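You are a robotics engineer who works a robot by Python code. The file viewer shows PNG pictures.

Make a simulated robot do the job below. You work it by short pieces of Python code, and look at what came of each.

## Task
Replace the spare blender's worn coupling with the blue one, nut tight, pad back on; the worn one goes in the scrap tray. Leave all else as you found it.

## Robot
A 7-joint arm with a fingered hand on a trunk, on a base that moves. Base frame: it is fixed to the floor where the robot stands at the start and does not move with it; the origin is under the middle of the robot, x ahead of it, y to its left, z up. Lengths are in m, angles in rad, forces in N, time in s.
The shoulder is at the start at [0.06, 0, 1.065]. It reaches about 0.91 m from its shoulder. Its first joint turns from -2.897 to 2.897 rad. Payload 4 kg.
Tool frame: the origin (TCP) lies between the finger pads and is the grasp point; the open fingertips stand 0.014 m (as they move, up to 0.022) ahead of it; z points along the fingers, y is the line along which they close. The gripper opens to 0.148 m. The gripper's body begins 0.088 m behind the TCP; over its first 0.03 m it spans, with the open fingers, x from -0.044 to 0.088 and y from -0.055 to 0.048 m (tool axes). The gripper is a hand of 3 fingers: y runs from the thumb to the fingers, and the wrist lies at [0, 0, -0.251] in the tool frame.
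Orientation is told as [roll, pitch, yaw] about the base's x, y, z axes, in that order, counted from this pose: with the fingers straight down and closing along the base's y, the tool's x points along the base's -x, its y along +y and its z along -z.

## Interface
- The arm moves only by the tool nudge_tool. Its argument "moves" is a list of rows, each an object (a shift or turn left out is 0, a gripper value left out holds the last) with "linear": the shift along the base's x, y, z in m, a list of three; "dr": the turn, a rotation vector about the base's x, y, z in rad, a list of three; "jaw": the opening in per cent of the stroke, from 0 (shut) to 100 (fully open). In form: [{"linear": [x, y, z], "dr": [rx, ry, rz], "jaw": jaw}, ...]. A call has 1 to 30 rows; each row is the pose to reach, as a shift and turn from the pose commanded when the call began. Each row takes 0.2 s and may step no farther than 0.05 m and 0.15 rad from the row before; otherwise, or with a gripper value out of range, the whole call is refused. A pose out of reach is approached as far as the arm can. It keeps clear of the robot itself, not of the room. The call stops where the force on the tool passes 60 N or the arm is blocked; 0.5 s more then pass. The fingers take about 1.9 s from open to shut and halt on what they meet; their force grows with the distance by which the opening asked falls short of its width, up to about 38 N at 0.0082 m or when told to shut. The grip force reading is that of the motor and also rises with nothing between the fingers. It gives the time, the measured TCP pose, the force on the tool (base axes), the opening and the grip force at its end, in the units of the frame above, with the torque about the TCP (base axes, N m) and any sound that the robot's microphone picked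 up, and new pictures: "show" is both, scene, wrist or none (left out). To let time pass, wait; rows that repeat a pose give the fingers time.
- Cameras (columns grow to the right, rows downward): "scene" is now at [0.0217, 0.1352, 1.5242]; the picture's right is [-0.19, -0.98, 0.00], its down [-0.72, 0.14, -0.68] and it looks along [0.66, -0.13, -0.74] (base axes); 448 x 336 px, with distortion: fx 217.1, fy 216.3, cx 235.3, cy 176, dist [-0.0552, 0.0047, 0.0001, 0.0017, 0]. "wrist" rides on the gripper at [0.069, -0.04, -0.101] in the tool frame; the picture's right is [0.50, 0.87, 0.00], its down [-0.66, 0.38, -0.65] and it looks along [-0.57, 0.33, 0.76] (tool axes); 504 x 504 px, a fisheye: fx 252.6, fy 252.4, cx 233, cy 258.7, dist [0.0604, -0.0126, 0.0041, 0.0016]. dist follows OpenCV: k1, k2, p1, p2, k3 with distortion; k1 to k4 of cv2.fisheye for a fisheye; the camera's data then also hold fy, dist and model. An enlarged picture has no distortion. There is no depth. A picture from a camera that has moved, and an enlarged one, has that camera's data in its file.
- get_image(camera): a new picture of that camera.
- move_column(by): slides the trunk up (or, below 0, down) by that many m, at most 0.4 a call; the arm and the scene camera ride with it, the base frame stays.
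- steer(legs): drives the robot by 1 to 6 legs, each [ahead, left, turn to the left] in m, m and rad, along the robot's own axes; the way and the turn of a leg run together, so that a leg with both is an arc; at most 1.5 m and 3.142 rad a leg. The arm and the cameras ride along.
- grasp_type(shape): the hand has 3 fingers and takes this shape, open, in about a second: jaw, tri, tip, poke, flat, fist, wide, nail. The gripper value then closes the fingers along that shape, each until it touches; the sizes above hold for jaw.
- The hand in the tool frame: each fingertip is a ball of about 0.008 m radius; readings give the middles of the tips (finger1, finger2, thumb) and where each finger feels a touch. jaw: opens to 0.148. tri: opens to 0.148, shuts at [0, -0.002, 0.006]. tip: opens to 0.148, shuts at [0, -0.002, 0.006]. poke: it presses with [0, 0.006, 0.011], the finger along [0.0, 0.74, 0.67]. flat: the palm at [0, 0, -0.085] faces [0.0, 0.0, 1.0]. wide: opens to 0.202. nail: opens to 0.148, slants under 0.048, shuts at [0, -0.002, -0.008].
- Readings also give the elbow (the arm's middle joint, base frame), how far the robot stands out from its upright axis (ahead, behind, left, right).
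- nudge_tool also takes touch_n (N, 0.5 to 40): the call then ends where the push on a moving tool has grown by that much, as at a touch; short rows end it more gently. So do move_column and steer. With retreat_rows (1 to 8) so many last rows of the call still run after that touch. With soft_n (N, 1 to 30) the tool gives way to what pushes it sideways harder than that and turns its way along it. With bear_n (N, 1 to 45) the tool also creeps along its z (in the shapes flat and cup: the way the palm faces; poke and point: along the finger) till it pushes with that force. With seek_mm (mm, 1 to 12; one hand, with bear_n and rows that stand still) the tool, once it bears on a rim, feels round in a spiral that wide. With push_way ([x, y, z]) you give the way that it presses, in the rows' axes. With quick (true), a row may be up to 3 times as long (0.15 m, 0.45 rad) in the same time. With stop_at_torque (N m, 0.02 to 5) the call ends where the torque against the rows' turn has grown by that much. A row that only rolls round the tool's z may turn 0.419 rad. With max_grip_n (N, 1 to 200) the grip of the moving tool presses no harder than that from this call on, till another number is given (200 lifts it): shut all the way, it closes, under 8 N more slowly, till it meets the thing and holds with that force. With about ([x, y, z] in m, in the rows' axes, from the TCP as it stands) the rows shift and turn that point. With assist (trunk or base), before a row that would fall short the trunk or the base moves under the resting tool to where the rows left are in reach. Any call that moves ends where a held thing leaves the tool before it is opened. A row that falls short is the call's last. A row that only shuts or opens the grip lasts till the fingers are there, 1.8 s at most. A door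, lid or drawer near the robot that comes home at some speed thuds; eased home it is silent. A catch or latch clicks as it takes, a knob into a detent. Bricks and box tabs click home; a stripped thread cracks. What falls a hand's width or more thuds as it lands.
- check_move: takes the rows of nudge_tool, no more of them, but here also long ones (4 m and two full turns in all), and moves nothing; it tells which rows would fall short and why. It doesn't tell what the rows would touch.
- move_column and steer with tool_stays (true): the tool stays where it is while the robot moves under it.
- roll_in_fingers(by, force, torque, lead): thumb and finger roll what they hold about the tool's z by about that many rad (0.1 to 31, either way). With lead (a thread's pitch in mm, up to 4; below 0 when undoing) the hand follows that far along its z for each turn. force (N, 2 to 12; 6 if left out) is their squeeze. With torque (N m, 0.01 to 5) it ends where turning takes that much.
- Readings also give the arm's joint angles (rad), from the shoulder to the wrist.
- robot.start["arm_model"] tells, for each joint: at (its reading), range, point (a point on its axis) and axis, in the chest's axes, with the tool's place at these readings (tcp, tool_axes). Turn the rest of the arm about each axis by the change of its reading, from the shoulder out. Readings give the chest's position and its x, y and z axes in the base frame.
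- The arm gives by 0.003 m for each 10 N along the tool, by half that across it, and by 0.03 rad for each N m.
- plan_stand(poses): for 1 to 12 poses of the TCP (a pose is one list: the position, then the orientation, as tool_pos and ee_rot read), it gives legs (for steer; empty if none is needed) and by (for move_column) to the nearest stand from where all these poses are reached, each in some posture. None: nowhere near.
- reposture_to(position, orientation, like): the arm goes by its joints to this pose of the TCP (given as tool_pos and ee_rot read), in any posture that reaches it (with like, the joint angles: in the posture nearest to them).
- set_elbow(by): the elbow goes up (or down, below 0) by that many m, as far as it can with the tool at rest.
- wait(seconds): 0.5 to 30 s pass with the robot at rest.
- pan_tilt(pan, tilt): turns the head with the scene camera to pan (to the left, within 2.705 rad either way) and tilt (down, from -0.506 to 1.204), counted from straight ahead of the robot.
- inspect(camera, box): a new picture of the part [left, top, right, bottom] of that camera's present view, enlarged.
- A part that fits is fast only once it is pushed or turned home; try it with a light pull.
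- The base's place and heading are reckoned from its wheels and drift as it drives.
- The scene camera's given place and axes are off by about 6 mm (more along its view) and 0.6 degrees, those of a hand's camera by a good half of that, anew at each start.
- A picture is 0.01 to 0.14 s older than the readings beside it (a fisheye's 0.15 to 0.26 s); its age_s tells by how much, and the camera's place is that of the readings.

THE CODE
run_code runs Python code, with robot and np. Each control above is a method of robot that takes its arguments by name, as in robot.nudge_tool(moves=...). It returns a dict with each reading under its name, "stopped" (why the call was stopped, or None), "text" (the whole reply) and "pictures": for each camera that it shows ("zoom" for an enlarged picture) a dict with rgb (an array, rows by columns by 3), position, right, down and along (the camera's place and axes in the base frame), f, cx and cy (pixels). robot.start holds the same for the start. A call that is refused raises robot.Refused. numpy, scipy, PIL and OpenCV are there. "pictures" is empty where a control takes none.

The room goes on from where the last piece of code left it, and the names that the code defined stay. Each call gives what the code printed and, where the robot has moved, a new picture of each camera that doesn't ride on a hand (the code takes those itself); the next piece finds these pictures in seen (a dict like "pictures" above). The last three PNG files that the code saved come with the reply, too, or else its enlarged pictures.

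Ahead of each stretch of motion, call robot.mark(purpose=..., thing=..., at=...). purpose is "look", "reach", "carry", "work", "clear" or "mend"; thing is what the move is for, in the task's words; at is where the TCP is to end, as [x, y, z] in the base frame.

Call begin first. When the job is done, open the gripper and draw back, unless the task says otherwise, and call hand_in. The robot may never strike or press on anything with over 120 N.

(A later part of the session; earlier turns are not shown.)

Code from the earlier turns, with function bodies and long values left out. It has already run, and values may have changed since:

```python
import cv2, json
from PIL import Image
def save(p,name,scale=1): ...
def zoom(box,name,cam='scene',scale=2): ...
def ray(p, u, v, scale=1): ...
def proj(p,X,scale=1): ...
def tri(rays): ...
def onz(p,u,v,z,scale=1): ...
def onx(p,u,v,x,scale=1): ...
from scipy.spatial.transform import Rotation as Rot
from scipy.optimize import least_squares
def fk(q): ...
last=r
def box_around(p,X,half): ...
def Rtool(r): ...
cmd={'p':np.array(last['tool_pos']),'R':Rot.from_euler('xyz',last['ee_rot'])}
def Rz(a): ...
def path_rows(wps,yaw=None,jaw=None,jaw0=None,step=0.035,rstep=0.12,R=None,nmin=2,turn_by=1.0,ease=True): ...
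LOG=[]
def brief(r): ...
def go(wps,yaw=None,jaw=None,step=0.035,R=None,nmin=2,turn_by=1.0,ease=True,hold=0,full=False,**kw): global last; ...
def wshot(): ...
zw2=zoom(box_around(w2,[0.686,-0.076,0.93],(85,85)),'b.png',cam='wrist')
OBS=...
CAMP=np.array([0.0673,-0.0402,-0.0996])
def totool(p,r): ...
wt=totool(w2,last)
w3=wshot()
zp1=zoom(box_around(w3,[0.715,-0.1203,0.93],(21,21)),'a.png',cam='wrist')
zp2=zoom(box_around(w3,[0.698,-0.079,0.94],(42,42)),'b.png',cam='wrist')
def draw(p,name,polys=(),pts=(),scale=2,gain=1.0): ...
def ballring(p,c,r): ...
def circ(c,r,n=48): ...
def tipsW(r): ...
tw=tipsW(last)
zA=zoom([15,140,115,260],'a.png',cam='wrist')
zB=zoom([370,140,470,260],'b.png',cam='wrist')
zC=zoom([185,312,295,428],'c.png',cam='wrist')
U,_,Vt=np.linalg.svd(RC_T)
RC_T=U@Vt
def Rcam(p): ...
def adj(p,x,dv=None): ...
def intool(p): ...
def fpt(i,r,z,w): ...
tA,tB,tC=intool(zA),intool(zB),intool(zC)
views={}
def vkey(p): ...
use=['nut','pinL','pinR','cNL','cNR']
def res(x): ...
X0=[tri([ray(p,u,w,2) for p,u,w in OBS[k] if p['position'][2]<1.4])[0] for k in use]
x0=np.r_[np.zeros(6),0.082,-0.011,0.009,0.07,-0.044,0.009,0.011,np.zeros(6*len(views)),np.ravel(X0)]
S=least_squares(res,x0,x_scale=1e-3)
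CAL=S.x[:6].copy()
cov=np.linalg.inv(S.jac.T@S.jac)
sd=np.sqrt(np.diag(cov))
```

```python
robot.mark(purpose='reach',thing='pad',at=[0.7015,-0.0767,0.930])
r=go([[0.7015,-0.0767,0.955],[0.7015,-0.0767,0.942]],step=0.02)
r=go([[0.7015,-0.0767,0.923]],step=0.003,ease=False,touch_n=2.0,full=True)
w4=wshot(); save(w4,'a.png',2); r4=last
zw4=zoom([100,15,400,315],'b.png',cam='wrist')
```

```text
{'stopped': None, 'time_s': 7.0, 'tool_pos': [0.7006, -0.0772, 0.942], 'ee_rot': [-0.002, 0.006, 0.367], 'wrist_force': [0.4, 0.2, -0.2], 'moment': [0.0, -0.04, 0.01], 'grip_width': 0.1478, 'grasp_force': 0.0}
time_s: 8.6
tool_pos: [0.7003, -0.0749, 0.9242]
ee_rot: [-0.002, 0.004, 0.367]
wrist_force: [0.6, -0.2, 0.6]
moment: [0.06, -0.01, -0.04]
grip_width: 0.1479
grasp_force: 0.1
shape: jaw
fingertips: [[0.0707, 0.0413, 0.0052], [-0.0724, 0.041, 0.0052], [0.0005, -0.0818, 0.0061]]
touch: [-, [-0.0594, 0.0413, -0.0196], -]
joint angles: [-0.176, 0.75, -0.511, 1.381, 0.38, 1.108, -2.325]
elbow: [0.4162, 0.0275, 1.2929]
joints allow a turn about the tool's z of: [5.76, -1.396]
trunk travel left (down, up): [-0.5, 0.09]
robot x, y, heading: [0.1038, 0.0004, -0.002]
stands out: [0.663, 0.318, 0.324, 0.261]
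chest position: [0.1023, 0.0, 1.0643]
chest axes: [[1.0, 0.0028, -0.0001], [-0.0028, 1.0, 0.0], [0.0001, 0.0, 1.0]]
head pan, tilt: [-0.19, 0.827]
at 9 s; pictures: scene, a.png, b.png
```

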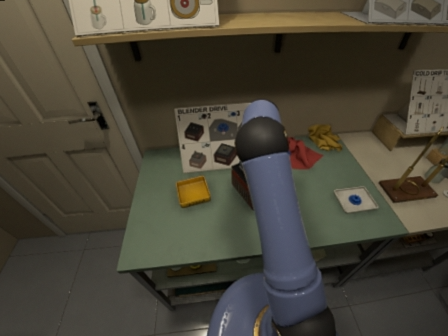

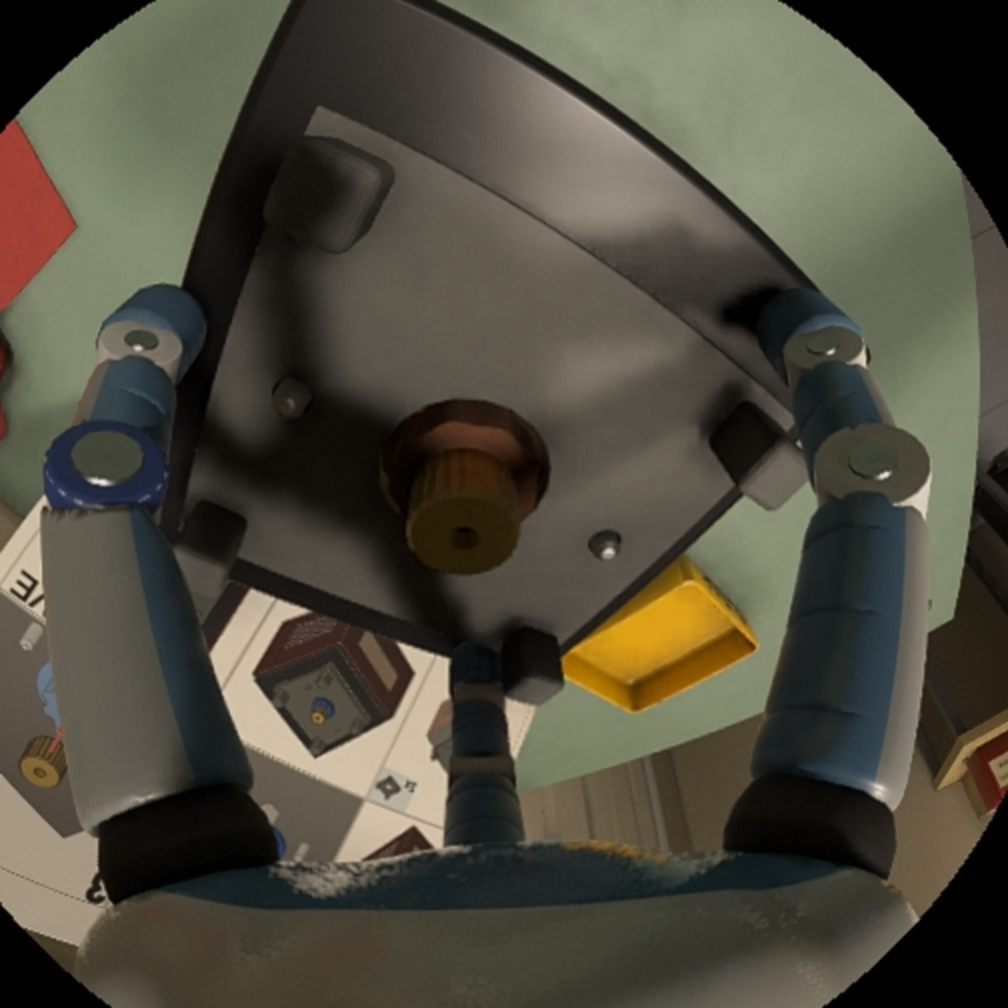

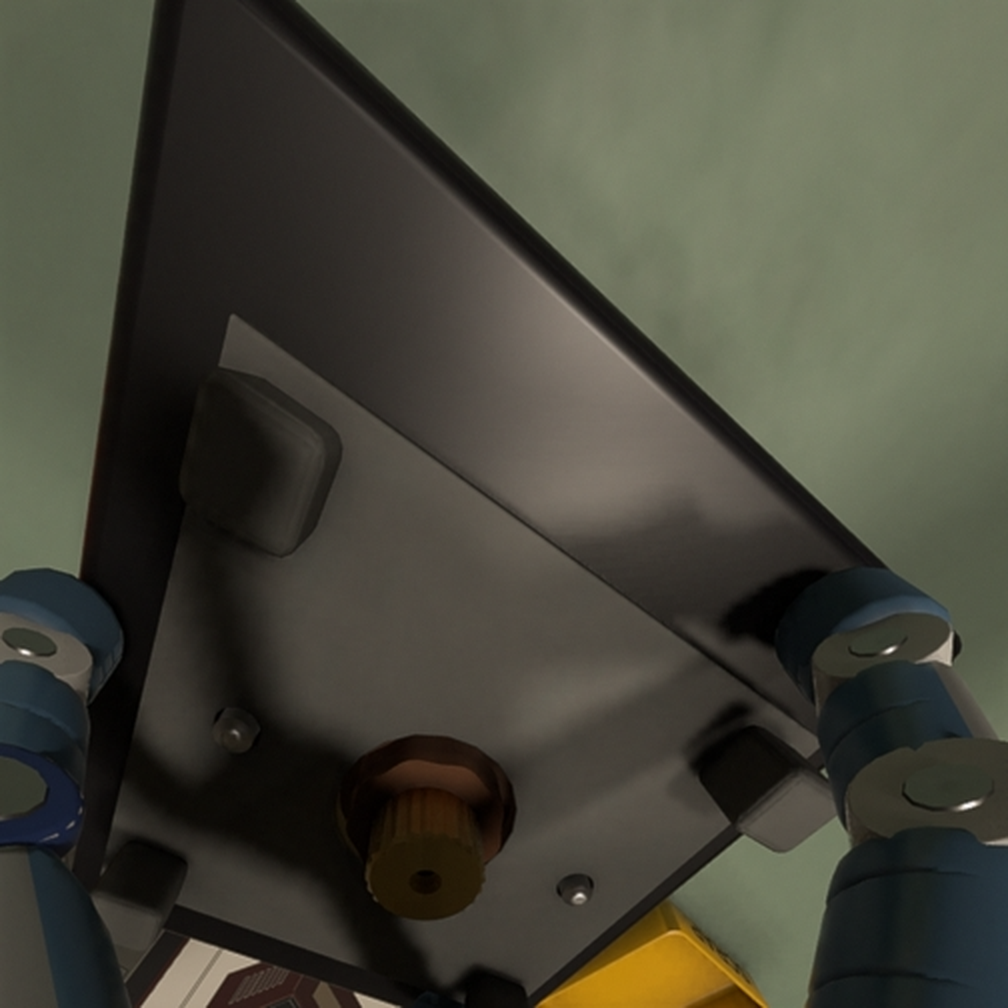

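```python
zq1=zoom(box_around(w4,onz(zw4,425,880,0.945,2),(45,45)),'a.png',cam='wrist'); draw(zq1,'a.png',gain=1.8)
zq2=zoom([190,290,300,370],'b.png',cam='wrist'); draw(zq2,'b.png',gain=2.2)
_=draw(zw4,'c.png',gain=1.8)
```

```text
at 9 s; pictures: a.png, b.png, c.png
```

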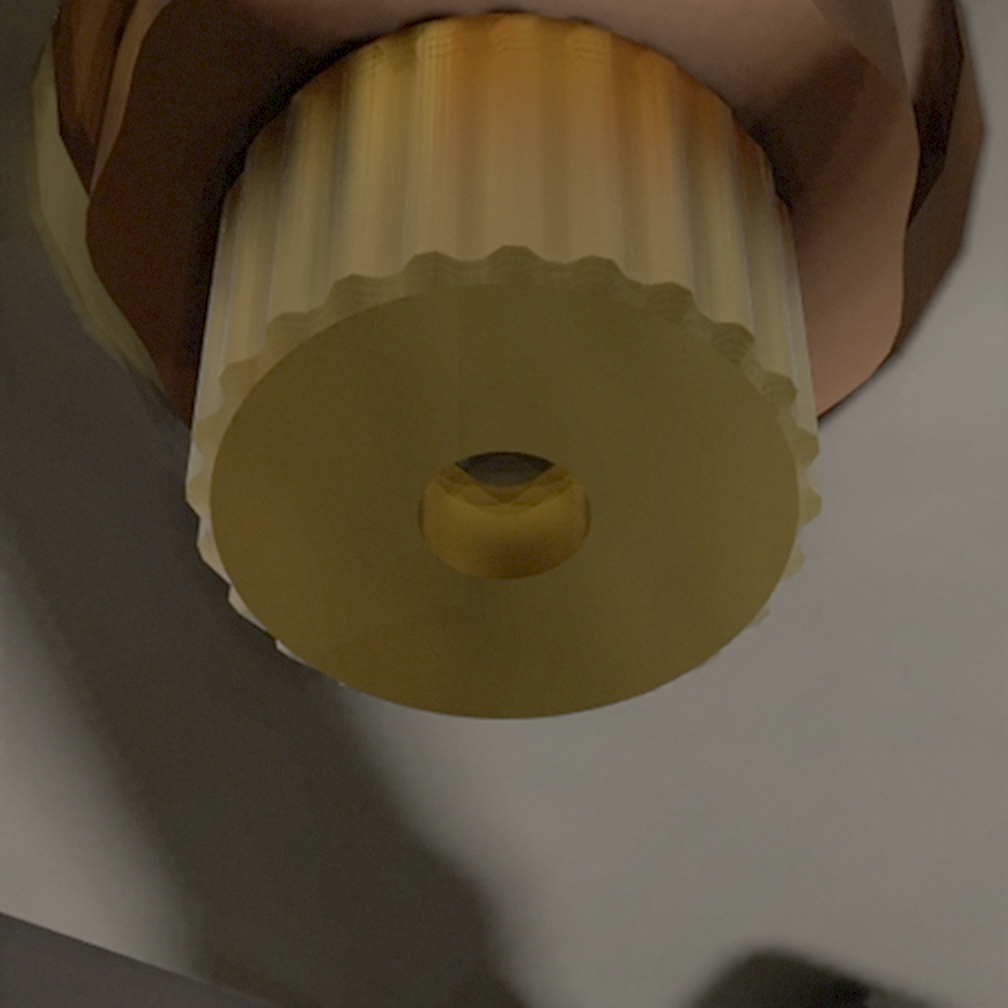

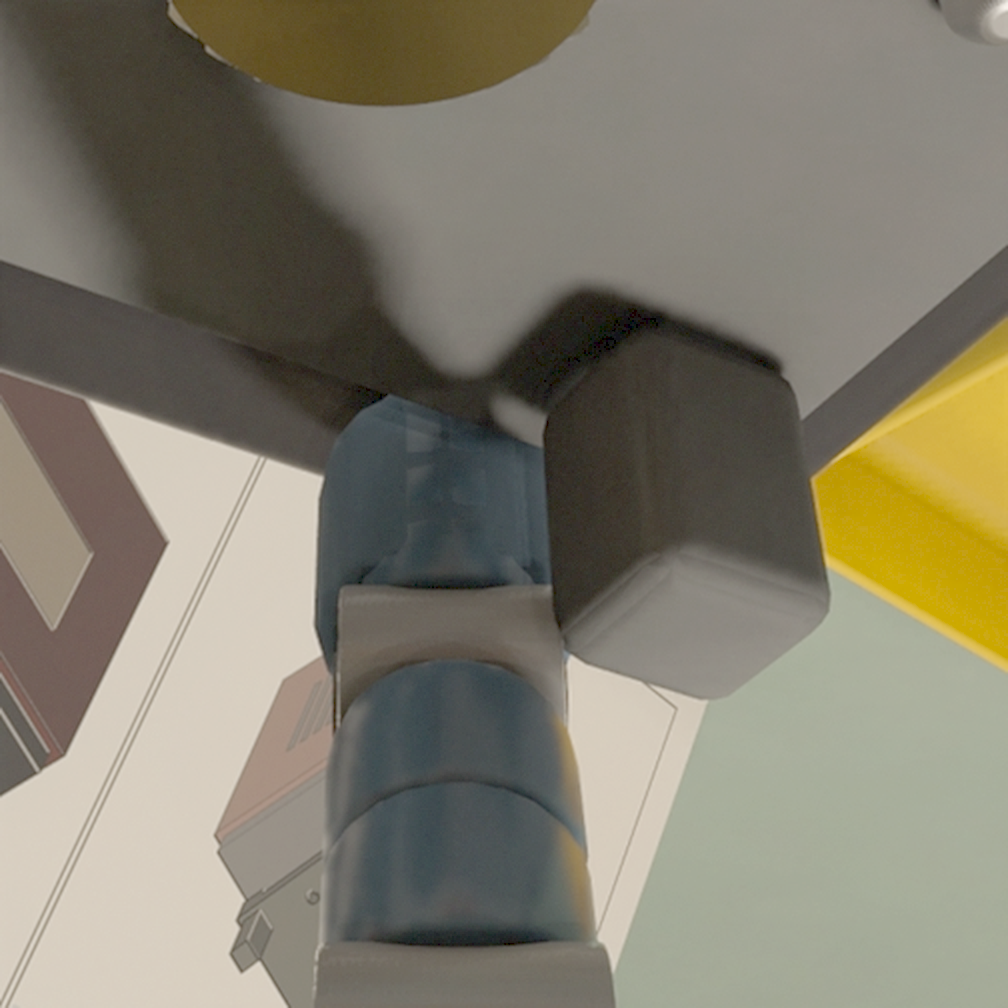

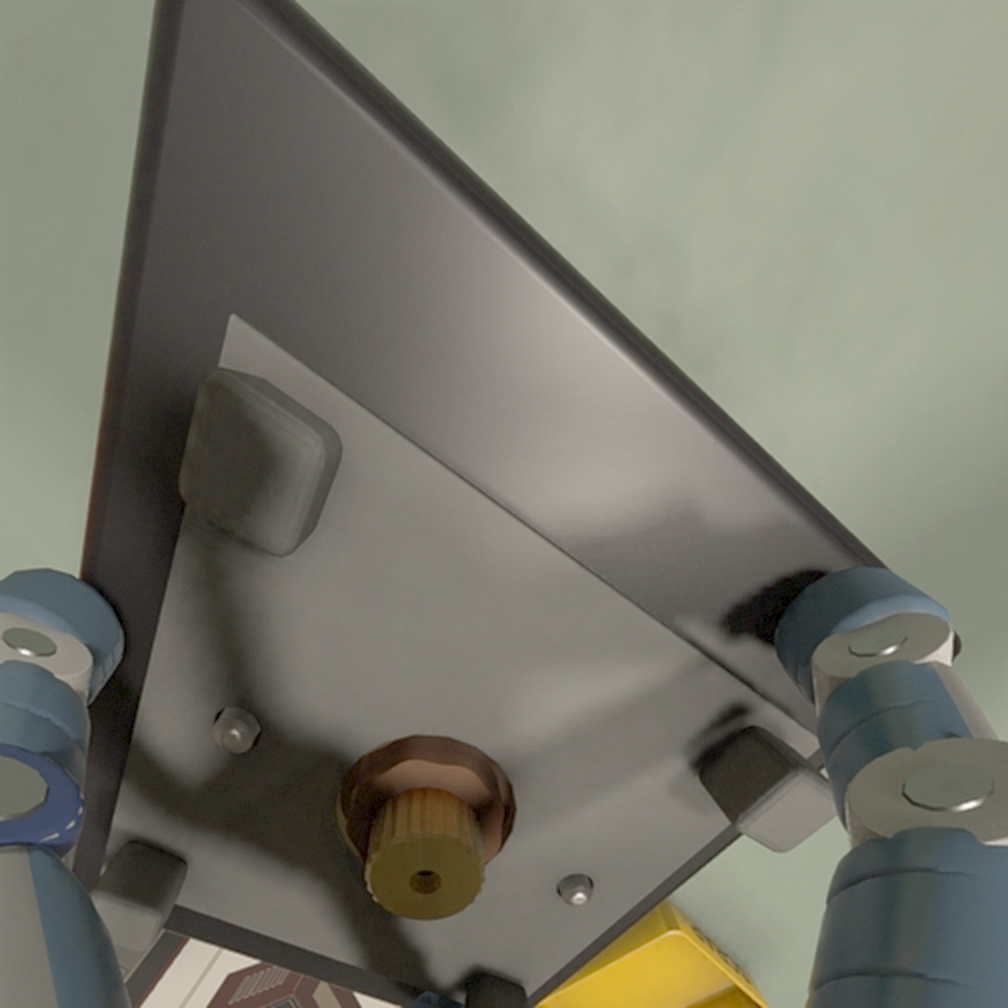

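```python
OBS['nut'].append((zq1,504,515)); OBS['pinL'].append((zw4,579,898)); OBS['pinR'].append((zw4,234,735)); OBS['cNR'].append((zw4,231,314))
OBS['nut'][4]=(zw2,453,625); OBS['nut'][5]=(zp2,478,641); OBS['pinR'][-2]=(zp1,479,554)
def bundle():
    global views,S,CAL,FT
    views={}
    for k in use:
        for p,u,v in OBS[k]:
            if p['position'][2]<1.4: views.setdefault(vkey(p),len(views))
    X0=[tri([ray(p,u,w,2) for p,u,w in OBS[k] if p['position'][2]<1.4])[0] for k in use]
    x0=np.r_[np.zeros(6),0.082,-0.011,0.009,0.07,-0.044,0.009,0.011,np.zeros(6*len(views)),np.ravel(X0)]
    S=least_squares(res,x0,x_scale=1e-3); print(S.cost); CAL=S.x[:6].copy()
    sd=np.sqrt(np.diag(np.linalg.inv(S.jac.T@S.jac)))
    print('cal',CAL,sd[:6]); print(S.x[6:13]); print(S.x[13:13+6*len(views)].reshape(-1,6)); FT=dict(zip(use,S.x[13+6*len(views):].reshape(-1,3))); print(FT)
bundle()
dv4=S.x[13:13+6*len(views)].reshape(-1,6)[views[vkey(zw4)]]
zp=FT['cNR'][2]
Cc=(FT['pinL']+FT['pinR'])/2; d=FT['pinL']-FT['pinR']; yawP=np.arctan2(d[1],d[0])-np.pi/2; print(Cc,yawP,np.linalg.norm(d))
q=adj(zw4,CAL,dv4); q2=adj(zq2,CAL,dv4); Rr=Rtool(r4); tp=np.array(r4['tool_pos'])+dv4[:3]
for nm,qq,uv,z in [('cNR',q,(231,314),zp),('near',q,(700,655),zp),('R',q,(120,785),zp),('far',q2,(0,262),zp),('far',q2,(540,447),zp),('L',q2,(1007,247),zp),('posttop far corner',q2,(567,650),zp+0.02),('post',q2,(720,697),zp+0.02)]:
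    X=onz(qq,*uv,z,2); print(nm,'tool',Rr.T@(X-tp),'pad',Rz(-yawP).apply(X-Cc))
print('centre in tool',Rr.T@(Cc-tp))
```

```text
26.52576950310684
cal [-0.0033  0.0011  0.001   0.0065  0.0024  0.0012] [0.0003 0.0018 0.0019 0.002  0.002  0.0013]
[ 0.0825 -0.0143  0.0091  0.07   -0.0477  0.0098  0.0104]
[[ 0.0003 -0.0009 -0.0002 -0.0012 -0.0007 -0.    ]
 [-0.0001 -0.0002 -0.0002 -0.001   0.0007 -0.0015]
 [-0.0003 -0.0003 -0.0003 -0.0008  0.0016 -0.001 ]
 [-0.0001 -0.0002 -0.0005  0.      0.0017 -0.0009]
 [ 0.0004  0.0007  0.001  -0.0019 -0.001   0.0015]]
{'nut': array([ 0.703 , -0.0799,  0.9476]), 'pinL': array([ 0.6867, -0.0366,  0.9282]), 'pinR': array([ 0.7201, -0.1222,  0.928 ]), 'cNL': array([ 0.6242, -0.041 ,  0.9243]), 'cNR': array([ 0.6709, -0.1613,  0.9244])}
[ 0.7034 -0.0794  0.9281] 0.37306761004568356 0.09185180453215482
cNR tool [ 0.0591 -0.0707  0.0012] pad [-0.0601 -0.0644 -0.0037]
near tool [0.0591 0.0206 0.001 ] pad [-0.0595  0.0268 -0.0037]
R tool [-0.0274 -0.0709  0.0009] pad [ 0.0264 -0.0652 -0.0037]
far tool [-0.0603 -0.0044  0.0006] pad [ 0.0597  0.0011 -0.0037]
far tool [-0.0601  0.0429  0.0005] pad [ 0.0598  0.0484 -0.0037]
L tool [-0.0217  0.0591  0.0006] pad [ 0.0215  0.0648 -0.0037]
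posttop far corner tool [-0.0562  0.0415 -0.0195] pad [0.056  0.0471 0.0163]
post tool [-0.0561  0.0551 -0.0195] pad [0.056  0.0606 0.0163]
centre in tool [-0.0006 -0.0058 -0.0029]
at 9 s; pictures: none, as the robot has not moved
```

```python
robot.mark(purpose='reach',thing='pad',at=[0.7035,-0.0805,0.926])
r=go([cmd['p']+np.array([0.0025,-0.0062,0.002])],yaw=0.371)
def grip(jaw,n=1,**kw):
    global last
    r=robot.nudge_tool(moves=[{'jaw':jaw}]*n,**kw); last=r; LOG.append(r); return r
r=grip(0,2,max_grip_n=10); print(r['text'])
w5=wshot(); r5=last; _=draw(w5,'a.png',gain=1.6)
```

```text
{'stopped': None, 'time_s': 9.4, 'tool_pos': [0.703, -0.0818, 0.9256], 'ee_rot': [-0.001, 0.004, 0.37], 'wrist_force': [0.9, 0.5, -0.3], 'moment': [0.03, -0.02, -0.02], 'grip_width': 0.1477, 'grasp_force': 0.0}
time_s: 11.8
tool_pos: [0.7028, -0.0822, 0.9255]
ee_rot: [-0.003, 0.004, 0.37]
wrist_force: [0.5, 1.7, 0.5]
mean force: [0.11, 0.51, 0.1]
moment: [0.01, 0.05, -0.02]
grip_width: 0.1339
grasp_force: 9.6
shape: jaw
fingertips: [[0.0618, 0.0354, 0.0071], [-0.0692, 0.0382, 0.0066], [-0.0003, -0.0683, 0.006]]
touch: [[0.0574, 0.0353, 0.0067], [-0.0632, 0.0378, 0.0041], [0.0, -0.0622, 0.0072]]
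joint angles: [-0.162, 0.761, -0.51, 1.36, 0.379, 1.119, -2.332]
elbow: [0.4168, 0.0262, 1.2865]
joints allow a turn about the tool's z of: [5.76, -1.396]
trunk travel left (down, up): [-0.5, 0.09]
robot x, y, heading: [0.1038, 0.0004, -0.002]
stands out: [0.665, 0.318, 0.324, 0.261]
chest position: [0.1023, 0.0002, 1.0643]
chest axes: [[1.0, 0.0029, -0.0001], [-0.0029, 1.0, -0.0001], [0.0001, 0.0001, 1.0]]
head pan, tilt: [-0.19, 0.827]
at 12 s; pictures: scene, a.png
```

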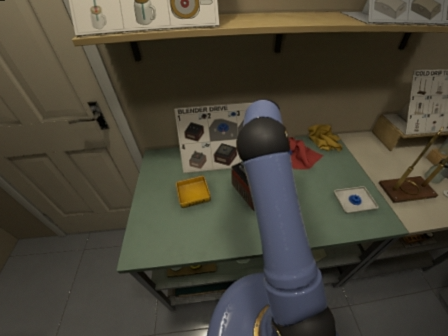

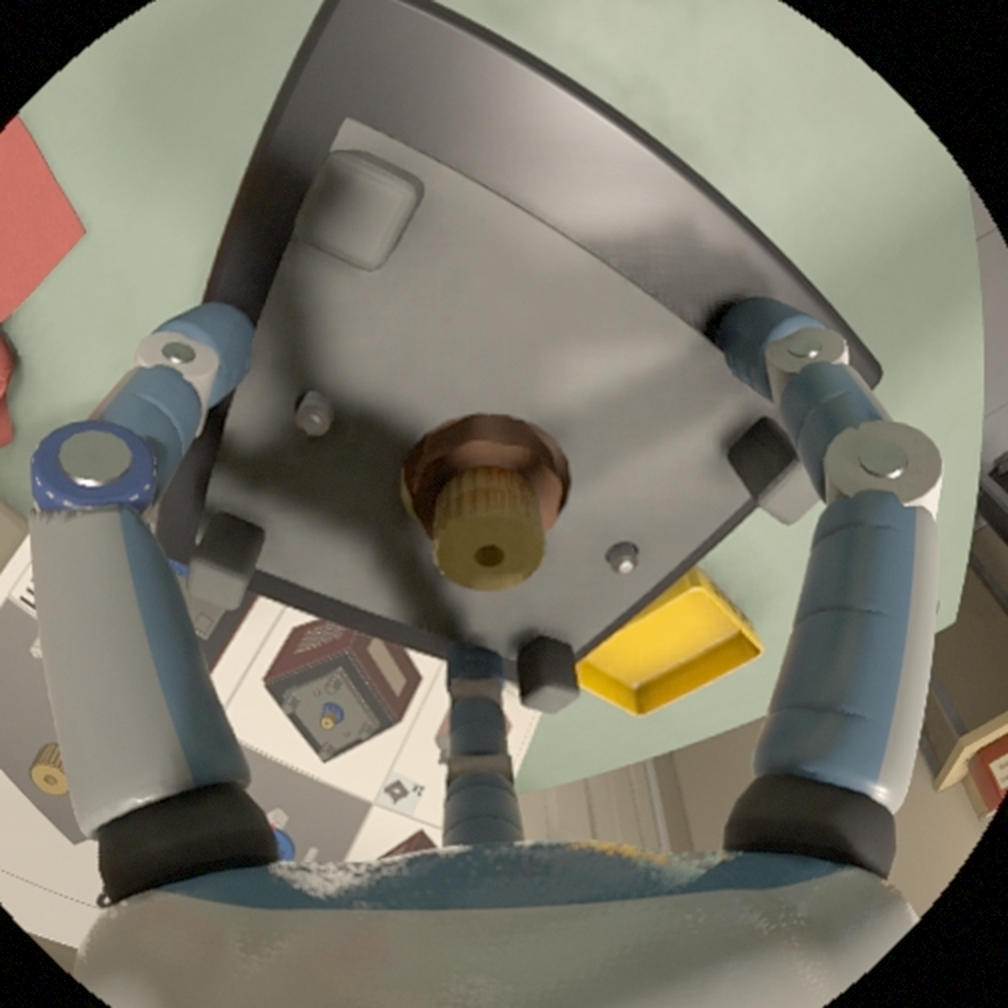

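```python
PADPICK={'cmd':cmd['p'].copy(),'R':cmd['R'],'r':r5}
ref5=zoom([110,130,380,400],'b.png',cam='wrist')
ref5R=zoom([135,185,179,229],'c.png',cam='wrist'); ref5L=zoom([290,257,334,301],'c.png',cam='wrist'); ref5N=zoom([195,200,295,300],'c.png',cam='wrist')
robot.mark(purpose='carry',thing='pad',at=[0.535,0.10,0.80])
r=go([cmd['p']+[0,0,0.046]],step=0.005,ease=False,touch_n=6,full=True)
w6=wshot(); r6=last; _=draw(w6,'a.png',gain=1.6)
z6_=zoom([110,130,380,400],'c.png',cam='wrist')
```

```text
time_s: 14.3
tool_pos: [0.7038, -0.0824, 0.9701]
ee_rot: [-0.001, 0.004, 0.37]
wrist_force: [0.2, -0.3, -1.0]
moment: [-0.01, 0.0, 0.01]
grip_width: 0.1338
grasp_force: 10.3
shape: jaw
fingertips: [[0.0618, 0.0354, 0.0071], [-0.0684, 0.0387, 0.0071], [-0.0003, -0.0683, 0.006]]
touch: [[0.0566, 0.0348, 0.0067], [-0.0634, 0.0388, 0.0047], [-0.0003, -0.0612, 0.0068]]
joint angles: [-0.169, 0.712, -0.538, 1.299, 0.36, 1.229, -2.316]
elbow: [0.4067, 0.0239, 1.2979]
joints allow a turn about the tool's z of: [5.76, -0.873]
trunk travel left (down, up): [-0.5, 0.09]
robot x, y, heading: [0.1038, 0.0004, -0.002]
stands out: [0.664, 0.318, 0.324, 0.261]
chest position: [0.1024, 0.0008, 1.0651]
chest axes: [[1.0, 0.0028, -0.0002], [-0.0028, 1.0, 0.0], [0.0002, 0.0, 1.0]]
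head pan, tilt: [-0.19, 0.827]
at 14 s; pictures: scene, b.png, a.png, c.png
```

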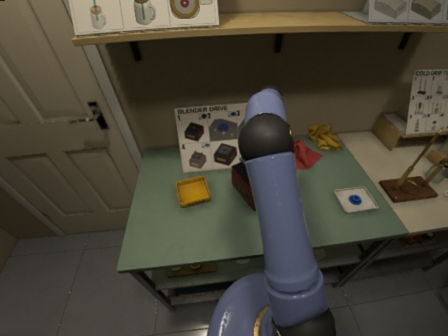

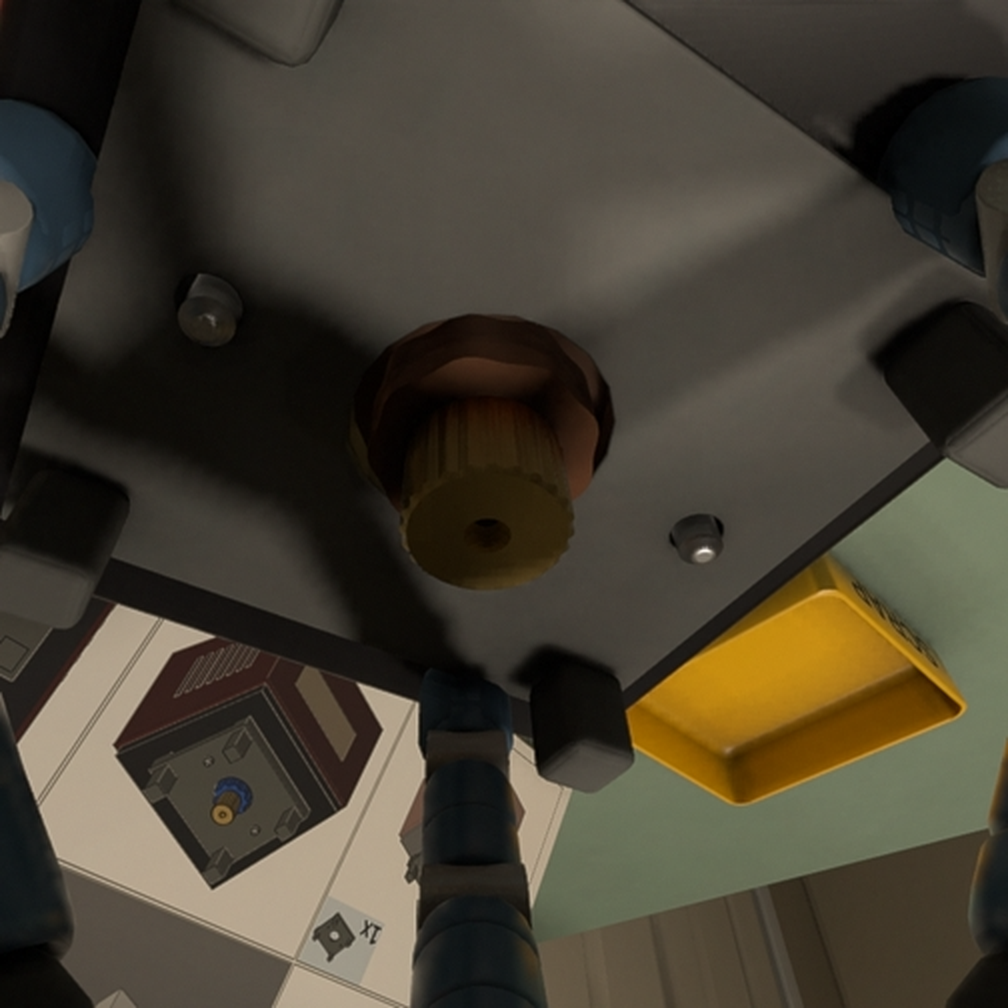

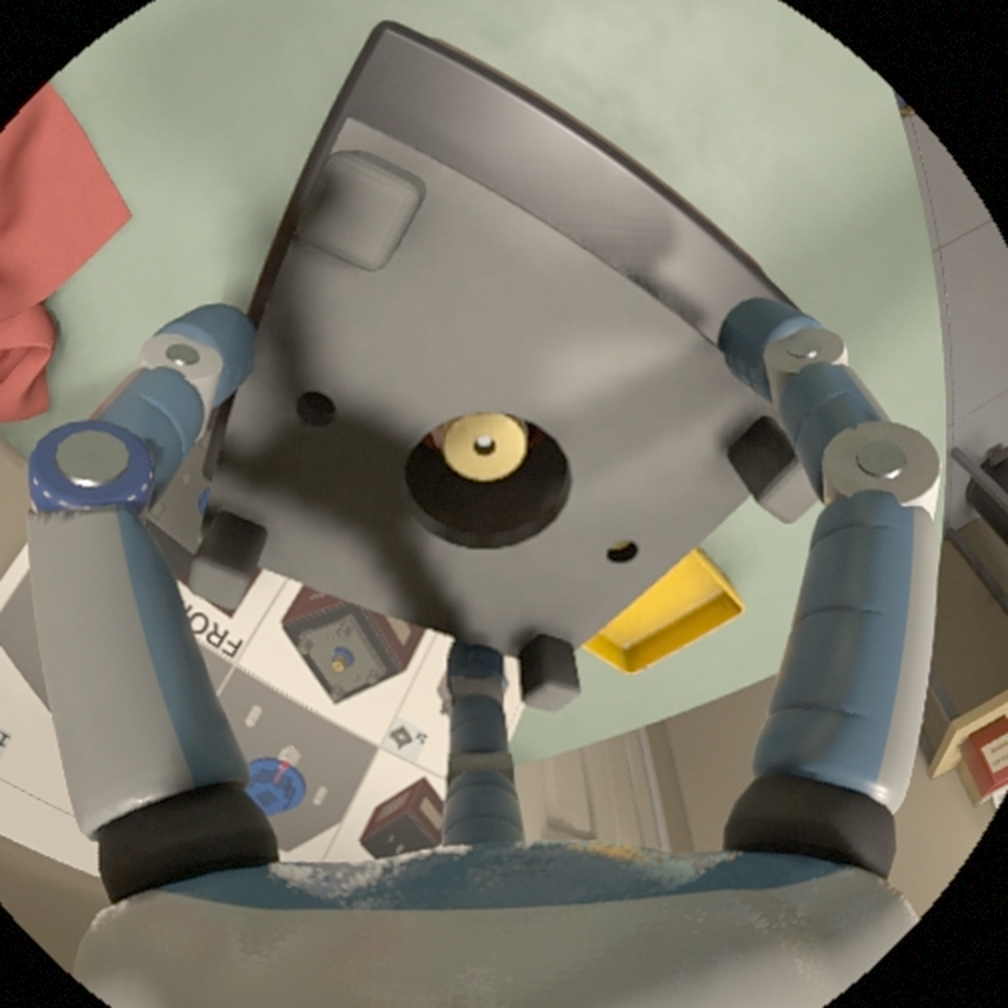

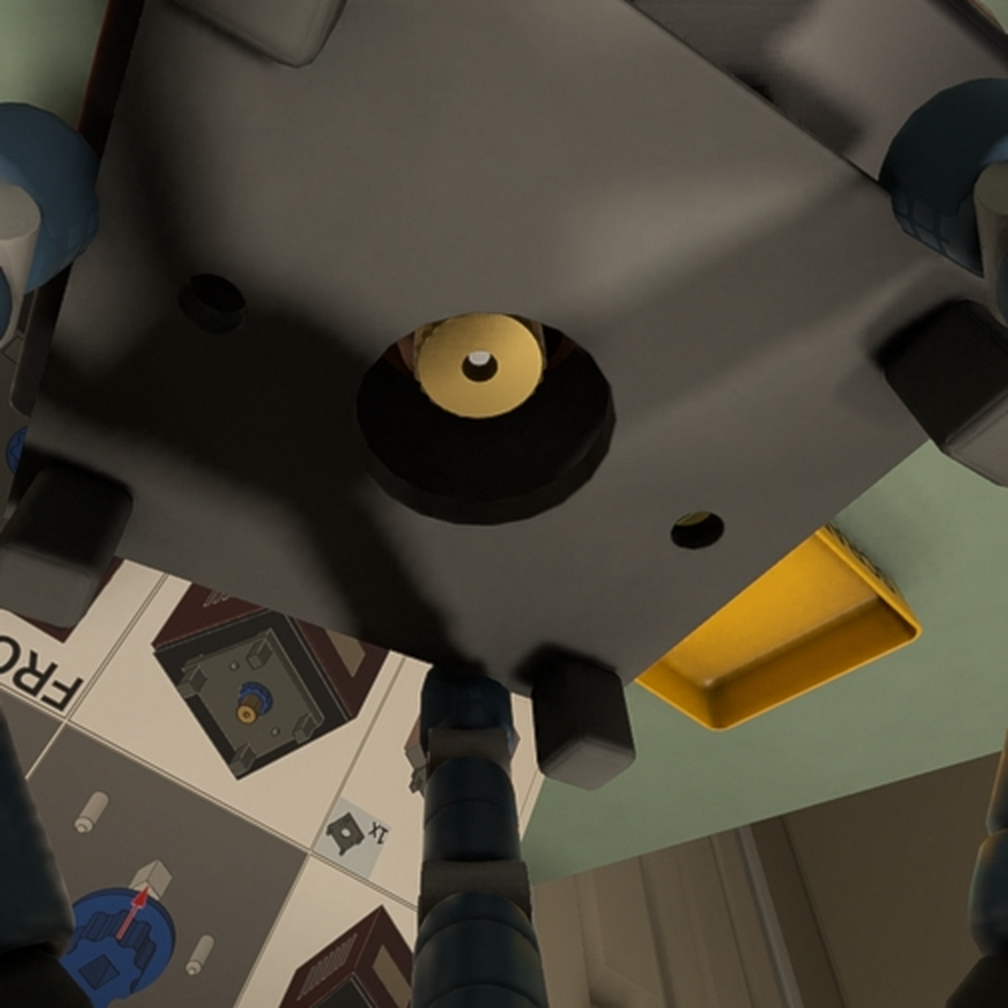

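```python
robot.mark(purpose='carry',thing='pad',at=[0.535,0.105,0.80])
r=go([[0.665,-0.035,0.985],[0.57,0.072,0.96],[0.535,0.105,0.88],[0.535,0.105,0.822]])
w7=wshot(); r7=last; _=draw(w7,'a.png',gain=1.4)
r=go([[0.535,0.105,0.785]],step=0.004,ease=False,touch_n=2.5,full=True)
w8=wshot(); r8=last; _=draw(w8,'b.png',gain=1.4)
```

```text
{'stopped': None, 'time_s': 17.8, 'tool_pos': [0.5329, 0.1065, 0.8218], 'ee_rot': [-0.003, 0.006, 0.37], 'wrist_force': [0.1, 0.4, -1.0], 'moment': [-0.02, 0.0, 0.01], 'grip_width': 0.1342, 'grasp_force': 10.2}
time_s: 20.1
tool_pos: [0.5339, 0.1069, 0.7946]
ee_rot: [-0.001, 0.002, 0.37]
wrist_force: [1.0, -0.3, 0.0]
moment: [0.07, -0.06, 0.04]
grip_width: 0.1337
grasp_force: 10.2
shape: jaw
fingertips: [[0.0623, 0.0359, 0.0077], [-0.069, 0.0404, 0.0071], [-0.0001, -0.0671, 0.007]]
touch: [[0.0567, 0.0347, 0.0067], [-0.0638, 0.0399, 0.0041], [0.0001, -0.0595, 0.0066]]
joint angles: [-0.574, 0.623, -0.349, 2.115, 0.445, 0.475, -2.051]
elbow: [0.3586, 0.1118, 1.3184]
joints allow a turn about the tool's z of: [5.76, -2.269]
trunk travel left (down, up): [-0.501, 0.089]
robot x, y, heading: [0.1038, 0.0004, -0.002]
stands out: [0.494, 0.318, 0.324, 0.261]
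chest position: [0.1013, 0.001, 1.066]
chest axes: [[1.0, 0.0028, -0.0001], [-0.0028, 1.0, -0.0001], [0.0001, 0.0001, 1.0]]
head pan, tilt: [-0.19, 0.827]
stopped in row 9: the force on the tool changed by as much as was asked; the commanded pose now lies on the row's line, as far along as the tool got
at 20 s; pictures: scene, a.png, b.png
```

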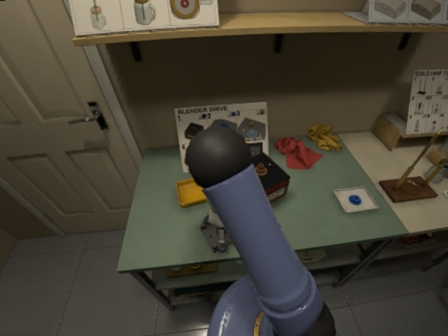

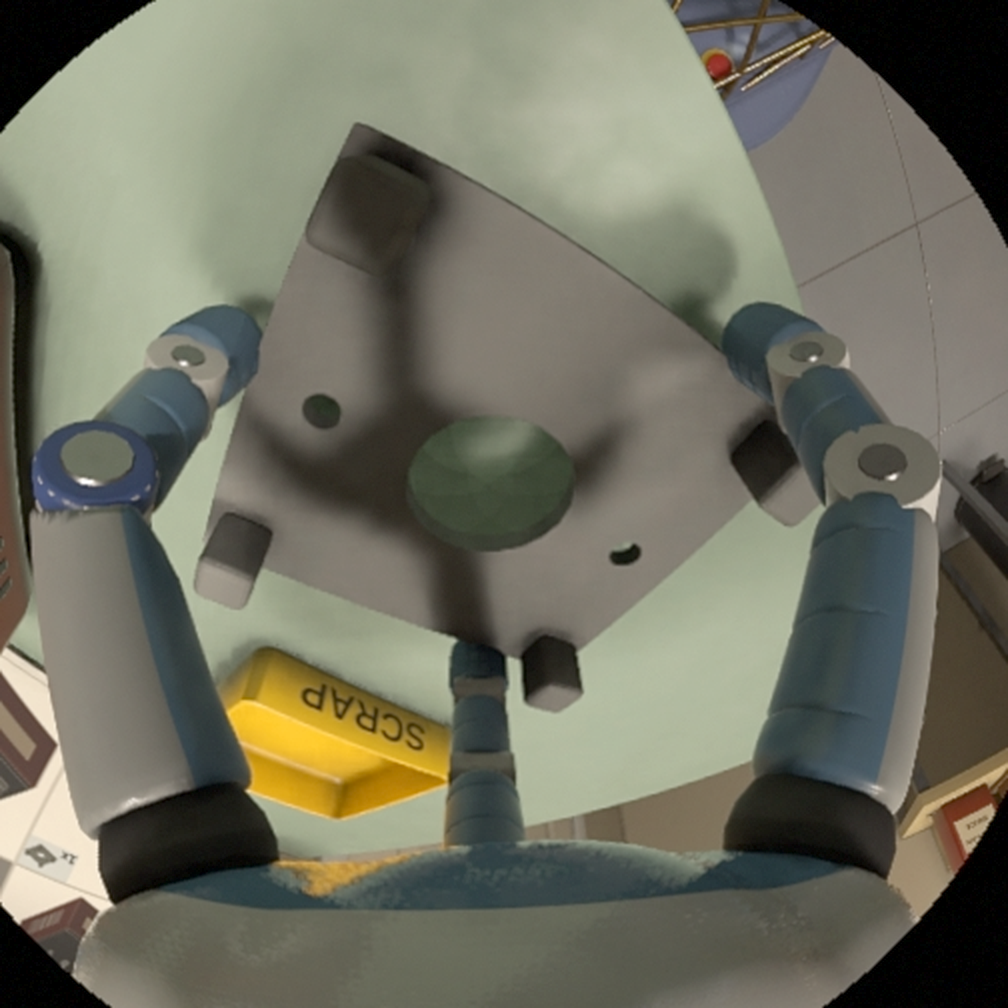

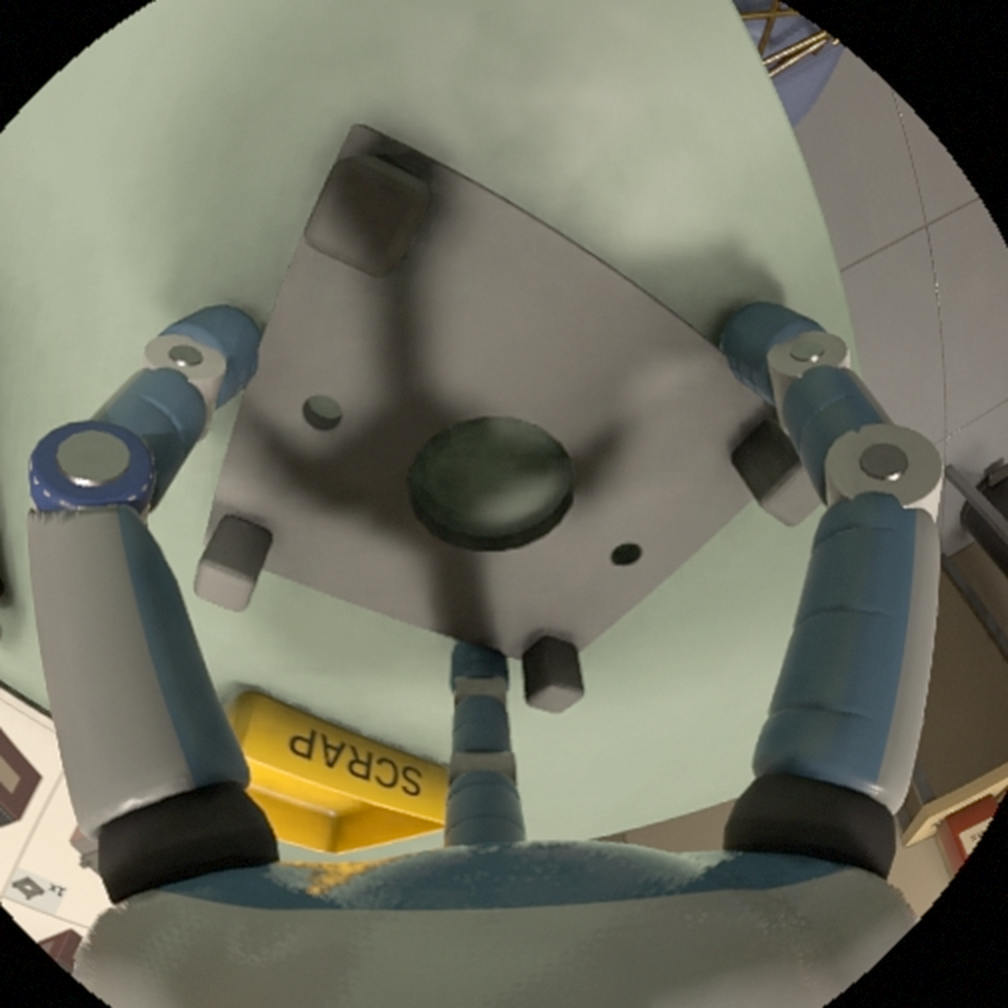

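```python
OFF=np.array([-0.001,0.001,0.0003])
cmd['p']=np.array([0.535,0.105,0.7946])+OFF*[1,1,0]; cmd['R']=Rz(0.371)
PADPICK['cmd']=PADPICK['cmd']+OFF
PADDOWN={'cmd':cmd['p'].copy(),'R':cmd['R'],'r':r8}
ref8=zoom([110,130,380,400],'a.png',cam='wrist')
def go(wps,yaw=None,jaw=None,step=0.035,R=None,nmin=2,turn_by=1.0,ease=True,hold=0,full=False,jaw_from=0.0,**kw):
    global last
    rows,p,Rt=path_rows(wps,yaw,jaw,step=step,R=R,nmin=nmin,turn_by=turn_by,ease=ease)
    for row in rows[:int(jaw_from*len(rows))]: row.pop('jaw',None)
    rows+= [rows[-1]]*hold
    p0=cmd['p'].copy(); Rs=cmd['R']
    r=robot.nudge_tool(moves=rows,**kw); last=r; LOG.append(r); m=np.array(r['tool_pos'])
    if 'bear_n' in kw or 'soft_n' in kw or 'seek_mm' in kw:
        cmd['p']=m.copy(); cmd['R']=Rt
        if 'seek_mm' not in kw and 'soft_n' not in kw: cmd['p'][:2]=p[:2]
    elif r['stopped'] is None: cmd['p']=p; cmd['R']=Rt
    else:
        P=np.array([p0]+[p0+np.array(x['linear']) for x in rows]); t=np.linspace(0,len(P)-1,2000)
        PP=np.stack([np.interp(t,np.arange(len(P)),P[:,i]) for i in range(3)],1); j=np.argmin(np.linalg.norm(PP-m,axis=1))
        cmd['p']=PP[j]
        if (Rt*Rs.inv()).magnitude()>0.01: cmd['R']=Rz(r['ee_rot'][2])
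    if full: print(r['text'])
    else: brief(r)
    return r
# pad pose in tool from picture z6_
def padfit(p,holes,edges,c):
    q=adj(intool(p),c)
    def rs(x):
        M=Rot.from_rotvec(x[3:6]).as_matrix(); out=[]
        for y,uv in holes: out.extend(proj(q,x[:3]+M@[0,y,0],2)[0]-uv)
        for ax,val,uv in edges:
            o,d=ray(q,*uv,2); o=M.T@(o-x[:3]); d=M.T@d; X=o-d*o[2]/d[2]; out.append((X[ax]-val)*5000)
        return out
    s=least_squares(rs,np.array([0,0,0.002,0,0,0.]),x_scale=1e-3); return s.x,np.round(s.fun,1)
H6=[(-0.046,(212,303)),(0.046,(697,530))]
E6=[(1,-0.065,(139,0)),(1,-0.065,(28,440)),(0,0.06,(632,0)),(0,0.06,(880,183)),(0,-0.06,(120,559)),(0,-0.06,(430,662)),(1,0.065,(640,674)),(1,0.065,(925,441))]
print(padfit(z6_,H6,E6,CAL)); print(r6['touch'])
```

```text
(array([ 0.0004,  0.0008,  0.0017, -0.0011, -0.0012, -0.0069]), array([-0.4,  1.5,  1.6, -1.5, -1.3,  2.3,  1.4, -0.6, -1.5,  1.1,  0.1,
        0.1]))
[[0.0566, 0.0348, 0.0067], [-0.0634, 0.0388, 0.0047], [-0.0003, -0.0612, 0.0068]]
at 20 s; pictures: a.png
```

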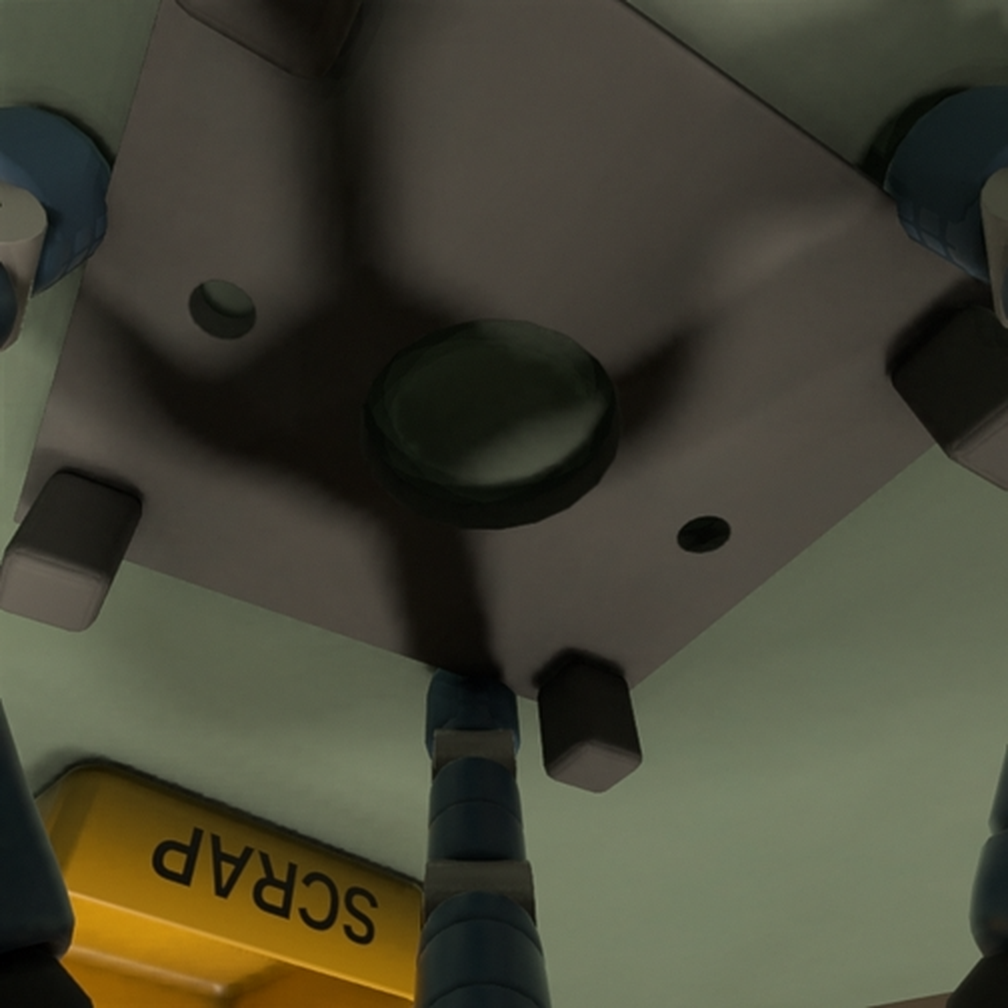

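```python
CAL0=CAL.copy(); CAL=CAL0.copy(); CAL[:3]+=RC_T.T@np.array([-0.0037,0.0025,0])
def A(p): return adj(p,CAL)
NUT=np.array([0.705,-0.078,0.9476])
q=A(zp2); nt=onz(q,478,641,NUT[2],2); print('nut by camera',nt)
for z in (0.926,0.928,0.93,0.932): print(z,np.linalg.norm((onz(q,480,272,z,2)-nt)[:2]),np.linalg.norm((onz(q,440,153,z,2)-nt)[:2]))
print('r top',np.linalg.norm((onz(q,253,635,NUT[2],2)-nt)[:2]),np.linalg.norm((onz(q,720,635,NUT[2]-0.001,2)-nt)[:2]),'hole',np.linalg.norm((onz(q,412,641,NUT[2],2)-nt)[:2]))
robot.mark(purpose='clear',thing='pad',at=[0.534,0.106,0.85])
r=robot.grasp_type(shape='tip'); last=r; print(r['text'])
ref9=zoom([110,130,380,400],'a.png',cam='wrist'); w9=wshot(); r9=last; _=draw(w9,'b.png',gain=1.4)
```

```text
nut by camera [ 0.7058 -0.0758  0.9476]
0.926 0.009818614237221445 0.01665220337846926
0.928 0.010764517016490128 0.017498384810227148
0.93 0.01171043897298304 0.018345404908500413
0.932 0.012656375806854485 0.01919315263910617
r top 0.011405477723543994 0.012373381429069812 hole 0.003350197527272183
time_s: 21.1
tool_pos: [0.5339, 0.107, 0.7944]
ee_rot: [-0.001, 0.002, 0.367]
wrist_force: [-0.3, 0.1, 0.9]
moment: [-0.01, 0.01, 0.01]
grip_width: 0.1447
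grasp_force: 0.0
shape: tip
fingertips: [[0.0709, 0.0407, 0.0061], [-0.0712, 0.0408, 0.0056], [0.0005, -0.0802, 0.0062]]
joint angles: [-0.574, 0.625, -0.349, 2.114, 0.445, 0.476, -2.049]
elbow: [0.3582, 0.1136, 1.3179]
trunk travel left (down, up): [-0.501, 0.089]
robot x, y, heading: [0.1038, 0.0004, -0.002]
stands out: [0.495, 0.318, 0.324, 0.261]
chest position: [0.1012, 0.001, 1.066]
chest axes: [[1.0, 0.0028, -0.0001], [-0.0028, 1.0, -0.0001], [0.0001, 0.0001, 1.0]]
head pan, tilt: [-0.19, 0.827]
at 21 s; pictures: scene, a.png, b.png
```

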